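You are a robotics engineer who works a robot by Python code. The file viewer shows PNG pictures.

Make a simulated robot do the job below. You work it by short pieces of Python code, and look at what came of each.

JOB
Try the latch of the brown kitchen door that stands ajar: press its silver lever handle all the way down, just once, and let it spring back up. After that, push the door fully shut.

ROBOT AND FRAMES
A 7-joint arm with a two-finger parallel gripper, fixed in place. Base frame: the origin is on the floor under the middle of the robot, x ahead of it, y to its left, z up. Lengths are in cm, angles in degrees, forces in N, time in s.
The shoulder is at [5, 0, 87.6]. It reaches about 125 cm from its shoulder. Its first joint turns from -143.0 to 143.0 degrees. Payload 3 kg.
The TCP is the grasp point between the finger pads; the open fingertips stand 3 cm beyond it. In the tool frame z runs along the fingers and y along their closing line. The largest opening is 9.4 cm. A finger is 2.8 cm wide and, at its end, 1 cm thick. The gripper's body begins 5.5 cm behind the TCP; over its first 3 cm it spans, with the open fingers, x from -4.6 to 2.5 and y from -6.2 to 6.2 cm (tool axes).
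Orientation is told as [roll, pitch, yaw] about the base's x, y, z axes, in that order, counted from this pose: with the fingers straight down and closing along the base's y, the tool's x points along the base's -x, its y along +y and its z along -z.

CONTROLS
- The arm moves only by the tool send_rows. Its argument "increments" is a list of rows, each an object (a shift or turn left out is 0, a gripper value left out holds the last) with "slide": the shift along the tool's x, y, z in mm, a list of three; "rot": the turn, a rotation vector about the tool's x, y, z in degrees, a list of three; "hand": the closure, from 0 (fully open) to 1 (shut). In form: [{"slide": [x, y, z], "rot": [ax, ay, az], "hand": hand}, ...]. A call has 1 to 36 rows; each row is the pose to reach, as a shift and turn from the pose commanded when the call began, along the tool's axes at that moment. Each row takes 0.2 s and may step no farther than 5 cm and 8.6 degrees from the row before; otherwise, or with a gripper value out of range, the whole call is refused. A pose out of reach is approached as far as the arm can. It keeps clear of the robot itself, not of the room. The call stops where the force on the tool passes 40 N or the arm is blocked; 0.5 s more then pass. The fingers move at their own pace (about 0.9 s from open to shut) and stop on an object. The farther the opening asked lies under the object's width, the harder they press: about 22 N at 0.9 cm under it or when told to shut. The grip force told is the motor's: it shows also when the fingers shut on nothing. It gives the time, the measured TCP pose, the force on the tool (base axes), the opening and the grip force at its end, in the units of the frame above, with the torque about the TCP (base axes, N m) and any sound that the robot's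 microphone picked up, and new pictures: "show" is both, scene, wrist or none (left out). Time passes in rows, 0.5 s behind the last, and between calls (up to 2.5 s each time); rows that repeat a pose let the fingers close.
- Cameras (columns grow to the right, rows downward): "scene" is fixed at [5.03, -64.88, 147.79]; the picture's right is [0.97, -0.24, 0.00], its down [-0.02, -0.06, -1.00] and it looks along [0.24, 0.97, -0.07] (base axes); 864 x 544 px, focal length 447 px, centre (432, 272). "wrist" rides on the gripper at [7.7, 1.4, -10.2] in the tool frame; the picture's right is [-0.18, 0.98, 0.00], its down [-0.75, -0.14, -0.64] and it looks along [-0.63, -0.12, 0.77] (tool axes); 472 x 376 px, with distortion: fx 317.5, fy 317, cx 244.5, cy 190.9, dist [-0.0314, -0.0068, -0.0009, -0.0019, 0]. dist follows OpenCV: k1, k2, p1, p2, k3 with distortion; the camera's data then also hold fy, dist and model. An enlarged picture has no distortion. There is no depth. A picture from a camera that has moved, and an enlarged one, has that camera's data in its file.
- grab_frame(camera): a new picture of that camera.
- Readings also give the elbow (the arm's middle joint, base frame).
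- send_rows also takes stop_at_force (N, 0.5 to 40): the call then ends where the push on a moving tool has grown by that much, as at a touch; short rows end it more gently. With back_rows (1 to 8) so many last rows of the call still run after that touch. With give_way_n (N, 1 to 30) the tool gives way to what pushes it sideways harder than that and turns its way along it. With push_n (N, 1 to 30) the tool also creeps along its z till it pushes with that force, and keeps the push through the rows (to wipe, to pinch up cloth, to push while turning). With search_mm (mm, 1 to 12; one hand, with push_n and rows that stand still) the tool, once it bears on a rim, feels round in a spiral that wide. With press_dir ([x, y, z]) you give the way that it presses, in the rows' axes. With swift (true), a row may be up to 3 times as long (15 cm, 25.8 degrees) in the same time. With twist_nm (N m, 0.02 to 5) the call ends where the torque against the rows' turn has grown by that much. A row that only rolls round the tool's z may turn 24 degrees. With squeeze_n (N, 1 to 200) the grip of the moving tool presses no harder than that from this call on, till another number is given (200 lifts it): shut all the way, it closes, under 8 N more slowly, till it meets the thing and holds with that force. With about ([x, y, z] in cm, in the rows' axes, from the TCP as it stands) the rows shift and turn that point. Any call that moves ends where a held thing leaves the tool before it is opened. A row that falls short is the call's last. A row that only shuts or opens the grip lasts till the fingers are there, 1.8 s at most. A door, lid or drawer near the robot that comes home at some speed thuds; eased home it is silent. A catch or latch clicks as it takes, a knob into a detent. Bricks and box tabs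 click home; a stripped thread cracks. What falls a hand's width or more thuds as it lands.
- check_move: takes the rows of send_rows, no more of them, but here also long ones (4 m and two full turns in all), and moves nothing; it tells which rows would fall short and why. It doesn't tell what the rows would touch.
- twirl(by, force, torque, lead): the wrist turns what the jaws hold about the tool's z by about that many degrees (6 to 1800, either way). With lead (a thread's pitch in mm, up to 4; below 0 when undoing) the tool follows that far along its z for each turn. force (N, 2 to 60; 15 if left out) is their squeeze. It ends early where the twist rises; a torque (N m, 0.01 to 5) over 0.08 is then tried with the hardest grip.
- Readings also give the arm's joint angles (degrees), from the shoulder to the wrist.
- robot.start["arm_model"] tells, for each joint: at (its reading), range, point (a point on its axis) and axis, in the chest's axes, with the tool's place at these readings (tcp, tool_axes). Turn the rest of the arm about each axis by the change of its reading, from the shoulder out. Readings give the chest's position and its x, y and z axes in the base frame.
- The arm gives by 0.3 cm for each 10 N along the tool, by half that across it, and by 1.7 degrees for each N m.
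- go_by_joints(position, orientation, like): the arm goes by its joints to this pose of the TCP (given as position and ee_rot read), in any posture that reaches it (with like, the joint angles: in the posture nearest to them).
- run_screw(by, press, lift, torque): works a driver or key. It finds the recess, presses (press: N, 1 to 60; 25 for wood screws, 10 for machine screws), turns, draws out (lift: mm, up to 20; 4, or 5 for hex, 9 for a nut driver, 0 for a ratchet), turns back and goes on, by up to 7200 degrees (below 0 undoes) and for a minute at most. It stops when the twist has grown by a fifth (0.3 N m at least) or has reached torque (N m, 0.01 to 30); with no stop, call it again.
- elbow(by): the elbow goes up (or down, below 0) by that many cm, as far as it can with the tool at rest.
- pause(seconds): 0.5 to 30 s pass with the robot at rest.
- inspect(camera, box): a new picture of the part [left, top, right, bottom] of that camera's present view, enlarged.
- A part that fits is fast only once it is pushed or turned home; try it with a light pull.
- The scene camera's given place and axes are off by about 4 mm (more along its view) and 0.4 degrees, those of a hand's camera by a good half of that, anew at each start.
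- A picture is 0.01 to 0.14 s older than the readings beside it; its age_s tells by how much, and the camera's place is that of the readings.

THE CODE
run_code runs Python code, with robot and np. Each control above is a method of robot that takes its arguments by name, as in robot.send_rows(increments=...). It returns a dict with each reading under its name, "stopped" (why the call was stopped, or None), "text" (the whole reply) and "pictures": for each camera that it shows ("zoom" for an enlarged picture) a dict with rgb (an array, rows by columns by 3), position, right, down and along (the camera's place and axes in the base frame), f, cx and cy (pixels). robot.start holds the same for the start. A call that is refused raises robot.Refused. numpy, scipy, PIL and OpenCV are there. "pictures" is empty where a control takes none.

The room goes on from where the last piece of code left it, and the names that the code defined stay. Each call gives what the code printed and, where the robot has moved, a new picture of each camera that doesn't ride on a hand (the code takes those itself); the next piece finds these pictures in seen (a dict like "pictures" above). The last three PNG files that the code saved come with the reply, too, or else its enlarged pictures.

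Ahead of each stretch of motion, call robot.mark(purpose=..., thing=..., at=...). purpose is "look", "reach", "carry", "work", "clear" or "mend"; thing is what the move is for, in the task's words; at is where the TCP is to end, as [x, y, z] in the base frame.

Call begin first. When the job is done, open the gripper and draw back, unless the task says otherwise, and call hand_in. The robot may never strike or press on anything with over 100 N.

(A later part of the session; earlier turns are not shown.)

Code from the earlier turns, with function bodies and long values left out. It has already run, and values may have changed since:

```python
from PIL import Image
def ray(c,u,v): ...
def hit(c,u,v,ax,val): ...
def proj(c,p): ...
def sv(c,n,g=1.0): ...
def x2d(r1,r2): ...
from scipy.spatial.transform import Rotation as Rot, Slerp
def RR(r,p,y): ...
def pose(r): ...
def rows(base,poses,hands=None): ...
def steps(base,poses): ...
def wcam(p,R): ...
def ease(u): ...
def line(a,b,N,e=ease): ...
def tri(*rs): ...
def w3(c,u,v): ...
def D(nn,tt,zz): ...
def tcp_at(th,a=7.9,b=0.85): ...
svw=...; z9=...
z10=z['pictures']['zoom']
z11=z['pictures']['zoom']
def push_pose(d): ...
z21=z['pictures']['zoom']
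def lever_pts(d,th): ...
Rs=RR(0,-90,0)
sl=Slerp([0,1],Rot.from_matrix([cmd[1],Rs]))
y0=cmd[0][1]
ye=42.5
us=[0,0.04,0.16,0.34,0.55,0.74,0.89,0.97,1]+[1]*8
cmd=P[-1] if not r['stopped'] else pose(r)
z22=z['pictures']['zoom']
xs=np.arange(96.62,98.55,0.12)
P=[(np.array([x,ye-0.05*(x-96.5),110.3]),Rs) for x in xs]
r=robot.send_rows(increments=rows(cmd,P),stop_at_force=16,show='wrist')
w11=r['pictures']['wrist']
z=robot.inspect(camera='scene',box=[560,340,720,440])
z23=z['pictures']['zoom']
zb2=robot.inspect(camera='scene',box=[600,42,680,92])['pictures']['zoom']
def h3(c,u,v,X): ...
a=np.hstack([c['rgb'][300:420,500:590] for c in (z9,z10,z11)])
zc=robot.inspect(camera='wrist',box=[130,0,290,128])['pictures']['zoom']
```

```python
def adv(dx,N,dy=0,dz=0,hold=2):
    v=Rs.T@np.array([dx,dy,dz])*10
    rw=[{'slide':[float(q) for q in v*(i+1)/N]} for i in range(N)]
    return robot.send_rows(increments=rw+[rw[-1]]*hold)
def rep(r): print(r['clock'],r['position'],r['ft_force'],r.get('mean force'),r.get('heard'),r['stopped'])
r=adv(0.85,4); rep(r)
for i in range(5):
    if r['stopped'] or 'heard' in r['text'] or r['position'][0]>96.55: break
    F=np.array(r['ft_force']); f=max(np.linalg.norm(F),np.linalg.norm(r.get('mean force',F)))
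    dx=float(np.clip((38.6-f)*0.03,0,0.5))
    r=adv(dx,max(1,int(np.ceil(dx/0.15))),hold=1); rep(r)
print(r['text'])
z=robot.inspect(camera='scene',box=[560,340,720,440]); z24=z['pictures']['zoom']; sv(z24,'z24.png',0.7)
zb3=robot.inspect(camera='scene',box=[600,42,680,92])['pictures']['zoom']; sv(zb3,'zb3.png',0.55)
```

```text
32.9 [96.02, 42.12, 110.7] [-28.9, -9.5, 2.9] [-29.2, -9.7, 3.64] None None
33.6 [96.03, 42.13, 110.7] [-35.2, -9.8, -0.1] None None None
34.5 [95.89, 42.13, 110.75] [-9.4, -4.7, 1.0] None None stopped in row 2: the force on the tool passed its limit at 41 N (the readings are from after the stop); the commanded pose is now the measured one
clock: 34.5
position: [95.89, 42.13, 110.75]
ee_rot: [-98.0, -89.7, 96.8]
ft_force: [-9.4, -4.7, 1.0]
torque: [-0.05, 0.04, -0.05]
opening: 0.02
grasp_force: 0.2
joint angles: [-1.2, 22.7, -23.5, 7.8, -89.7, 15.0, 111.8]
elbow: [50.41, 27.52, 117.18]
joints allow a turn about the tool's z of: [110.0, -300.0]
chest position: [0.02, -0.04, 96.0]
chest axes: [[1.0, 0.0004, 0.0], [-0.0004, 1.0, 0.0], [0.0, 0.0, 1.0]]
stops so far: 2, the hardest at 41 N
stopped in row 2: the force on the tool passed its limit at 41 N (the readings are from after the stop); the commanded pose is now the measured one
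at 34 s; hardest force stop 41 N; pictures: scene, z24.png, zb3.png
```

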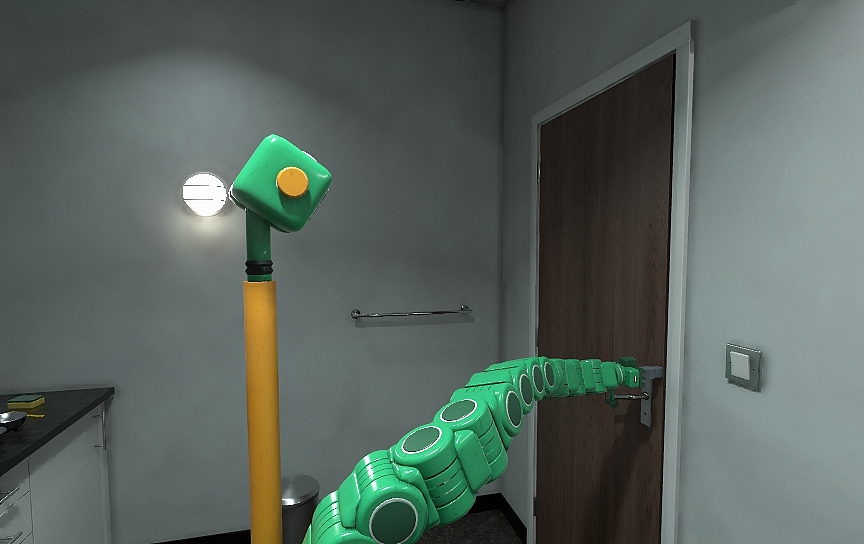

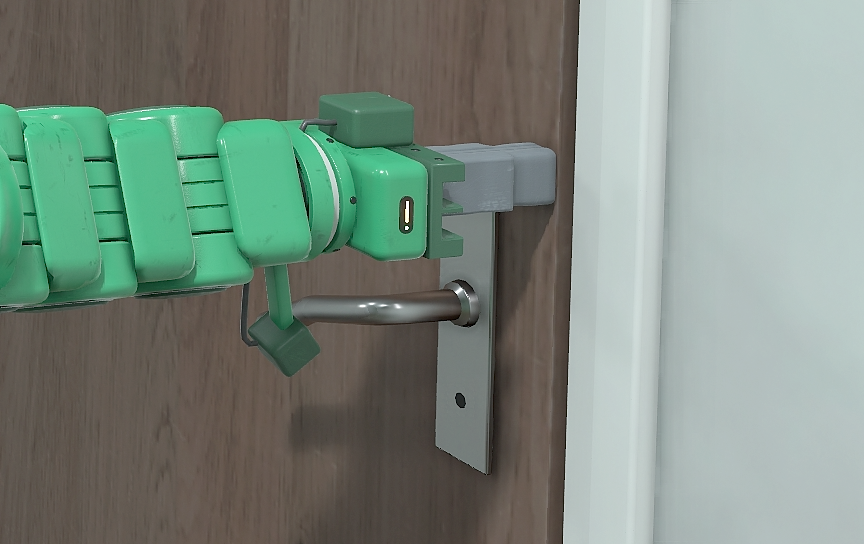

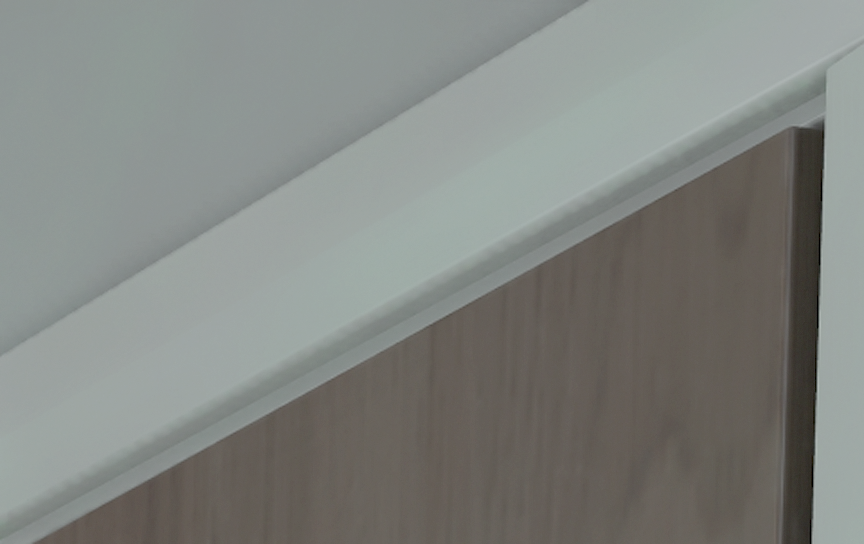

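```python
robot.mark(purpose='work',thing='brown kitchen door',at=[96.8,42.1,110.6])
r=adv(2.0,1,dy=-0.12,hold=2); print(r['text'])
z=robot.inspect(camera='scene',box=[560,340,720,440]); z25=z['pictures']['zoom']; sv(z25,'z25.png',0.7)
zb4=robot.inspect(camera='scene',box=[600,42,680,92])['pictures']['zoom']; sv(zb4,'zb4.png',0.55)
w12=robot.grab_frame(camera='wrist')['pictures']['wrist']; svw(w12,'w12.png')
```

```text
clock: 35.3
position: [97.15, 42.14, 110.8]
ee_rot: [-93.6, -89.7, 92.1]
ft_force: [-5.4, -0.6, 0.8]
mean force: [-28.98, -8.02, 3.78]
torque: [0.03, -0.01, 0.0]
opening: 0.02
grasp_force: 0.0
joint angles: [-2.4, 23.6, -22.1, 7.0, -90.4, 15.0, 108.9]
elbow: [51.45, 27.41, 116.35]
joints allow a turn about the tool's z of: [120.0, -290.0]
chest position: [0.02, -0.03, 96.0]
chest axes: [[1.0, 0.0004, 0.0], [-0.0004, 1.0, -0.0001], [0.0, 0.0001, 1.0]]
heard: click, thud
stops so far: 3, the hardest at 95 N
stopped in row 3: the force on the tool passed its limit at 95 N (the readings are from after the stop); the commanded pose is now the measured one
at 35 s; hardest force stop 95 N; pictures: scene, z25.png, zb4.png, w12.png
```

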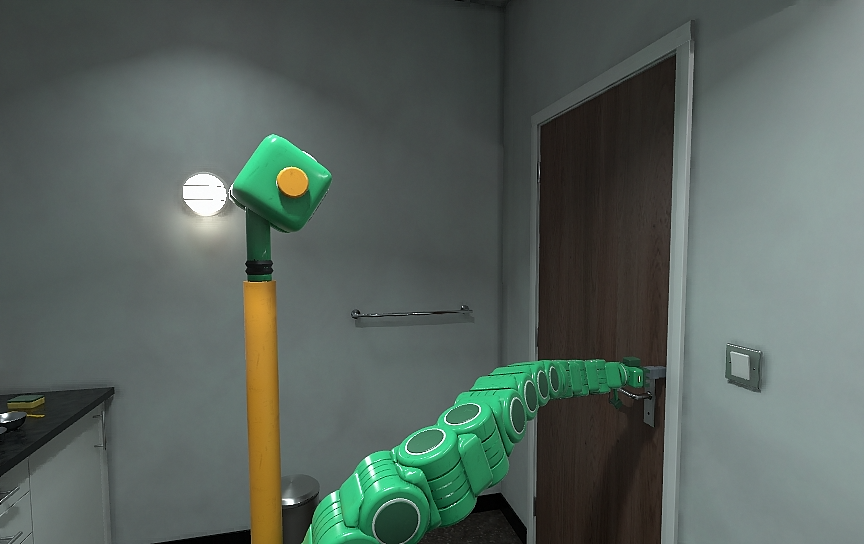

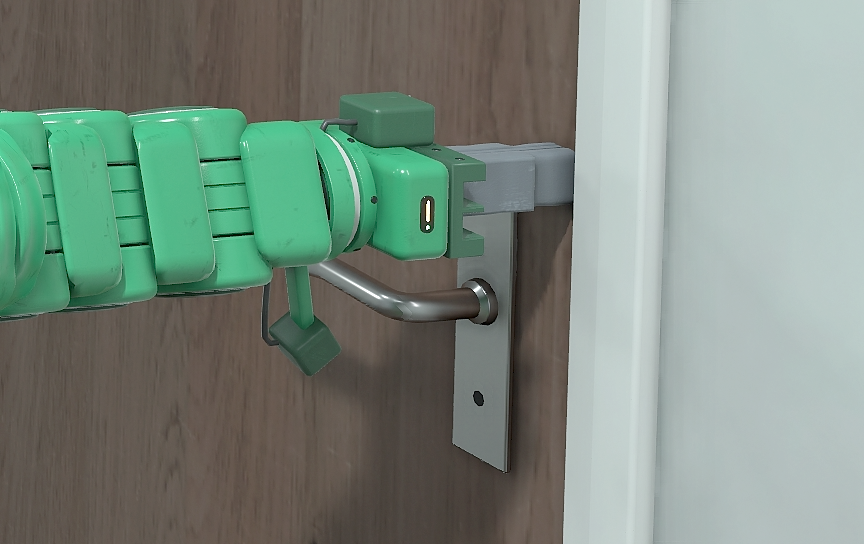

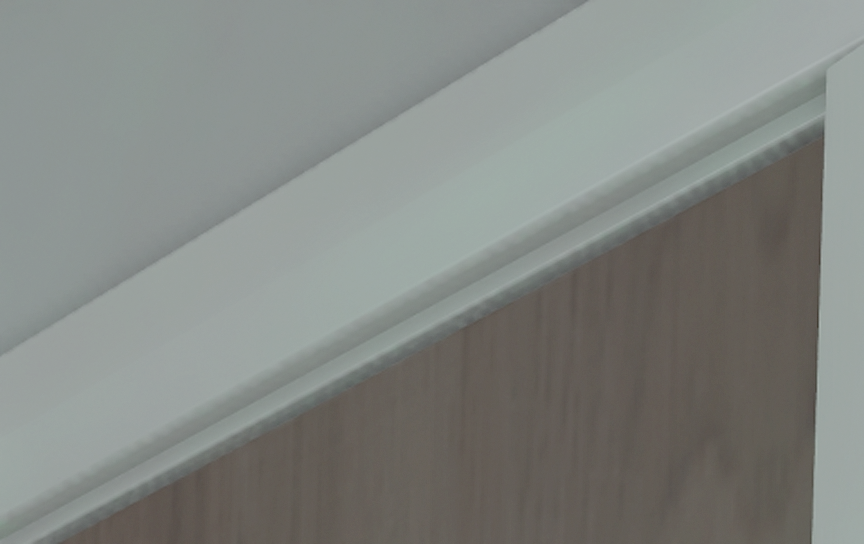

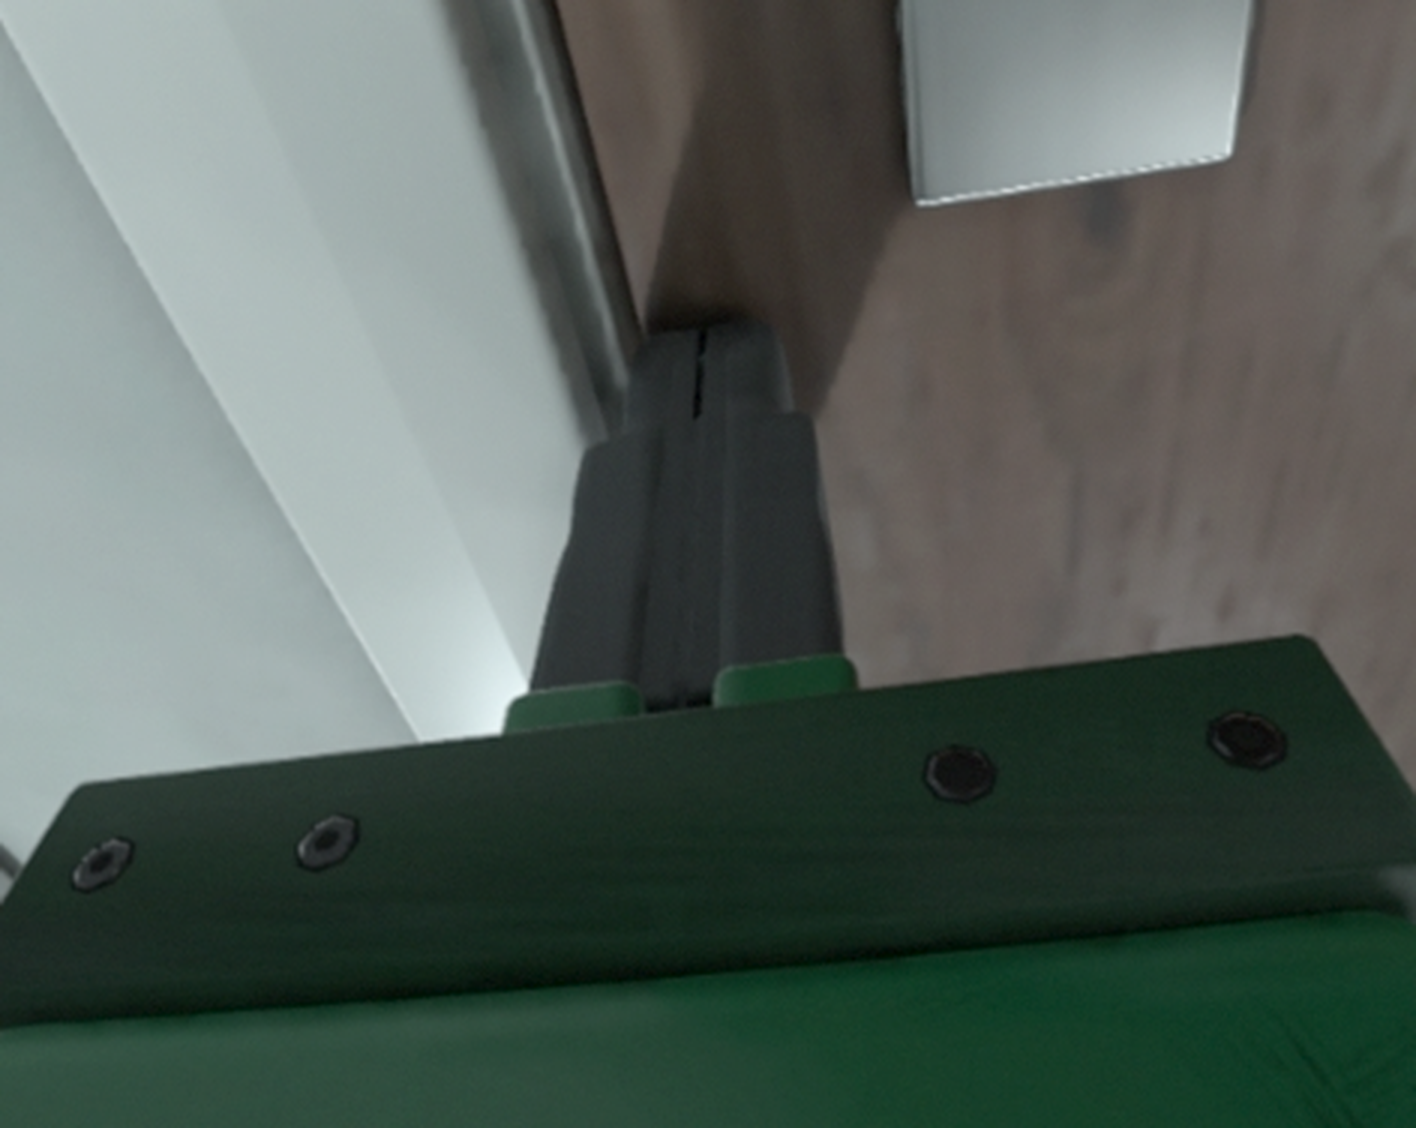

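```python
cmd=pose(r)
E=(cmd[0]+np.array([-17,-1.,2]),cmd[1])
P=line(cmd,E,9)
robot.mark(purpose='clear',thing='brown kitchen door',at=[float(x) for x in E[0]])
r=robot.send_rows(increments=rows(cmd,P,[1,1,1,0.8,0.55,0.3,0.1,0,0]),show='wrist'); print(r['text'])
svw(r['pictures']['wrist'],'w13.png')
z26=robot.inspect(camera='scene',box=[560,340,720,440])['pictures']['zoom']; sv(z26,'z26.png',0.7)
z27=robot.inspect(camera='scene',box=[510,10,720,142])['pictures']['zoom']; sv(z27,'z27.png',0.7)
```

```text
clock: 37.5
position: [80.32, 40.97, 112.64]
ee_rot: [-92.2, -89.7, 91.1]
ft_force: [-0.6, -0.6, 1.2]
torque: [0.0, 0.0, -0.01]
opening: 9.39
grasp_force: 0.1
joint angles: [-11.5, 12.7, -29.7, 19.4, -85.5, 13.1, 144.7]
elbow: [33.39, 33.28, 124.88]
joints allow a turn about the tool's z of: [30.0, -320.0]
chest position: [0.03, -0.03, 96.0]
chest axes: [[1.0, 0.0004, -0.0001], [-0.0004, 1.0, -0.0001], [0.0001, 0.0001, 1.0]]
stops so far: 3, the hardest at 95 N
at 37 s; pictures: scene, w13.png, z26.png, z27.png
```

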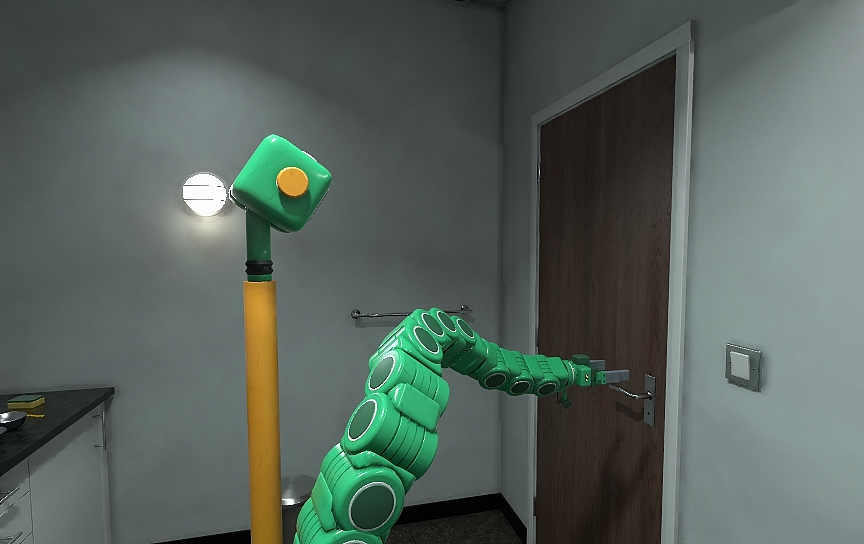

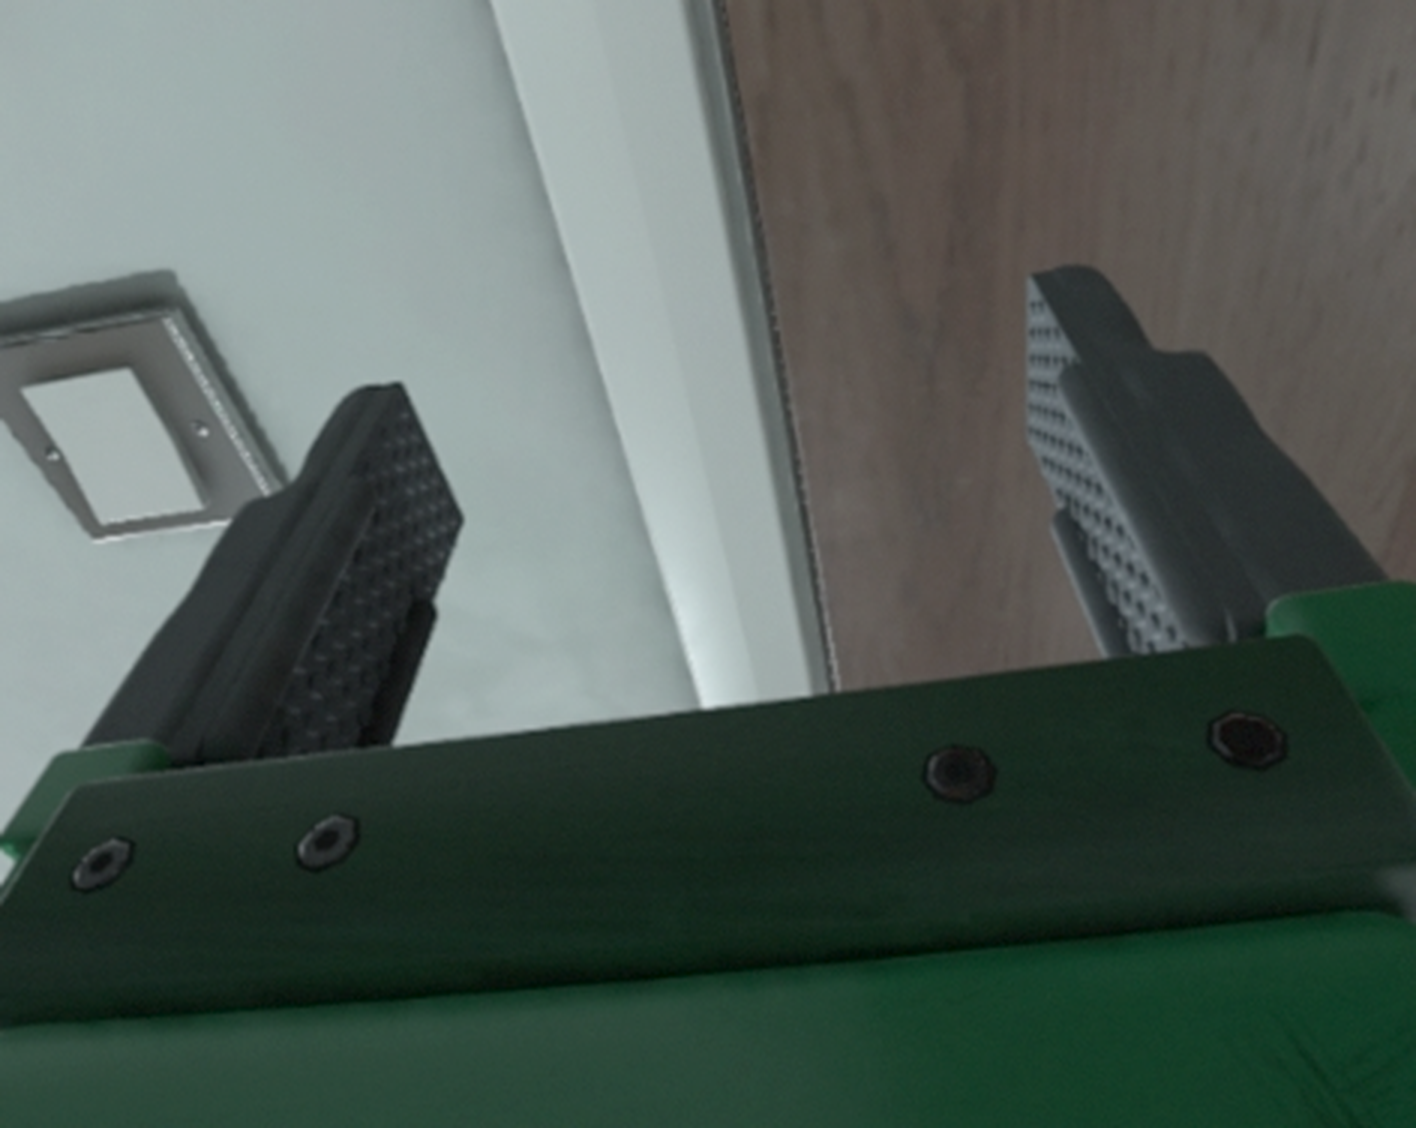

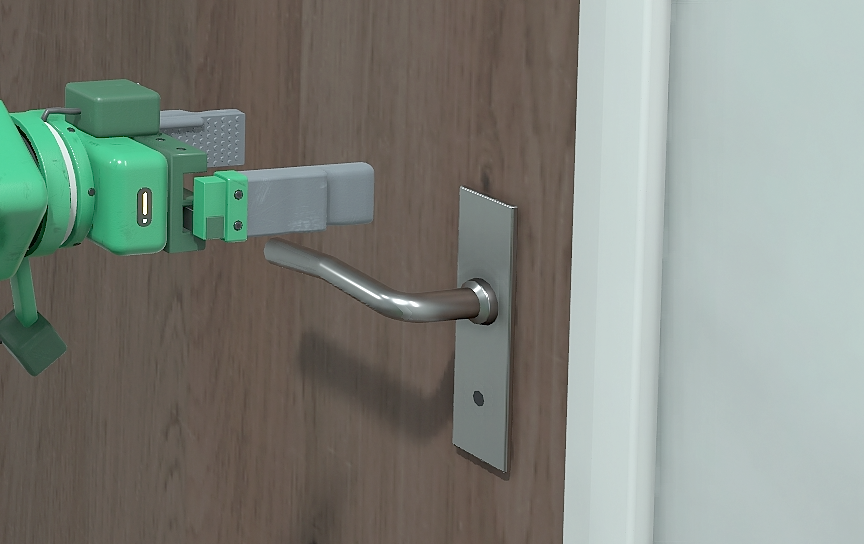

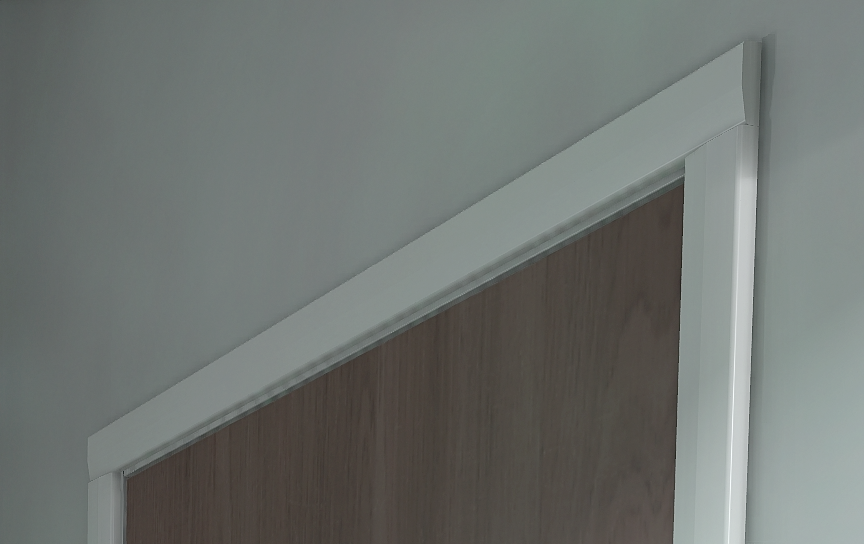

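Request:
hand_in()

```text
Handed in.
```

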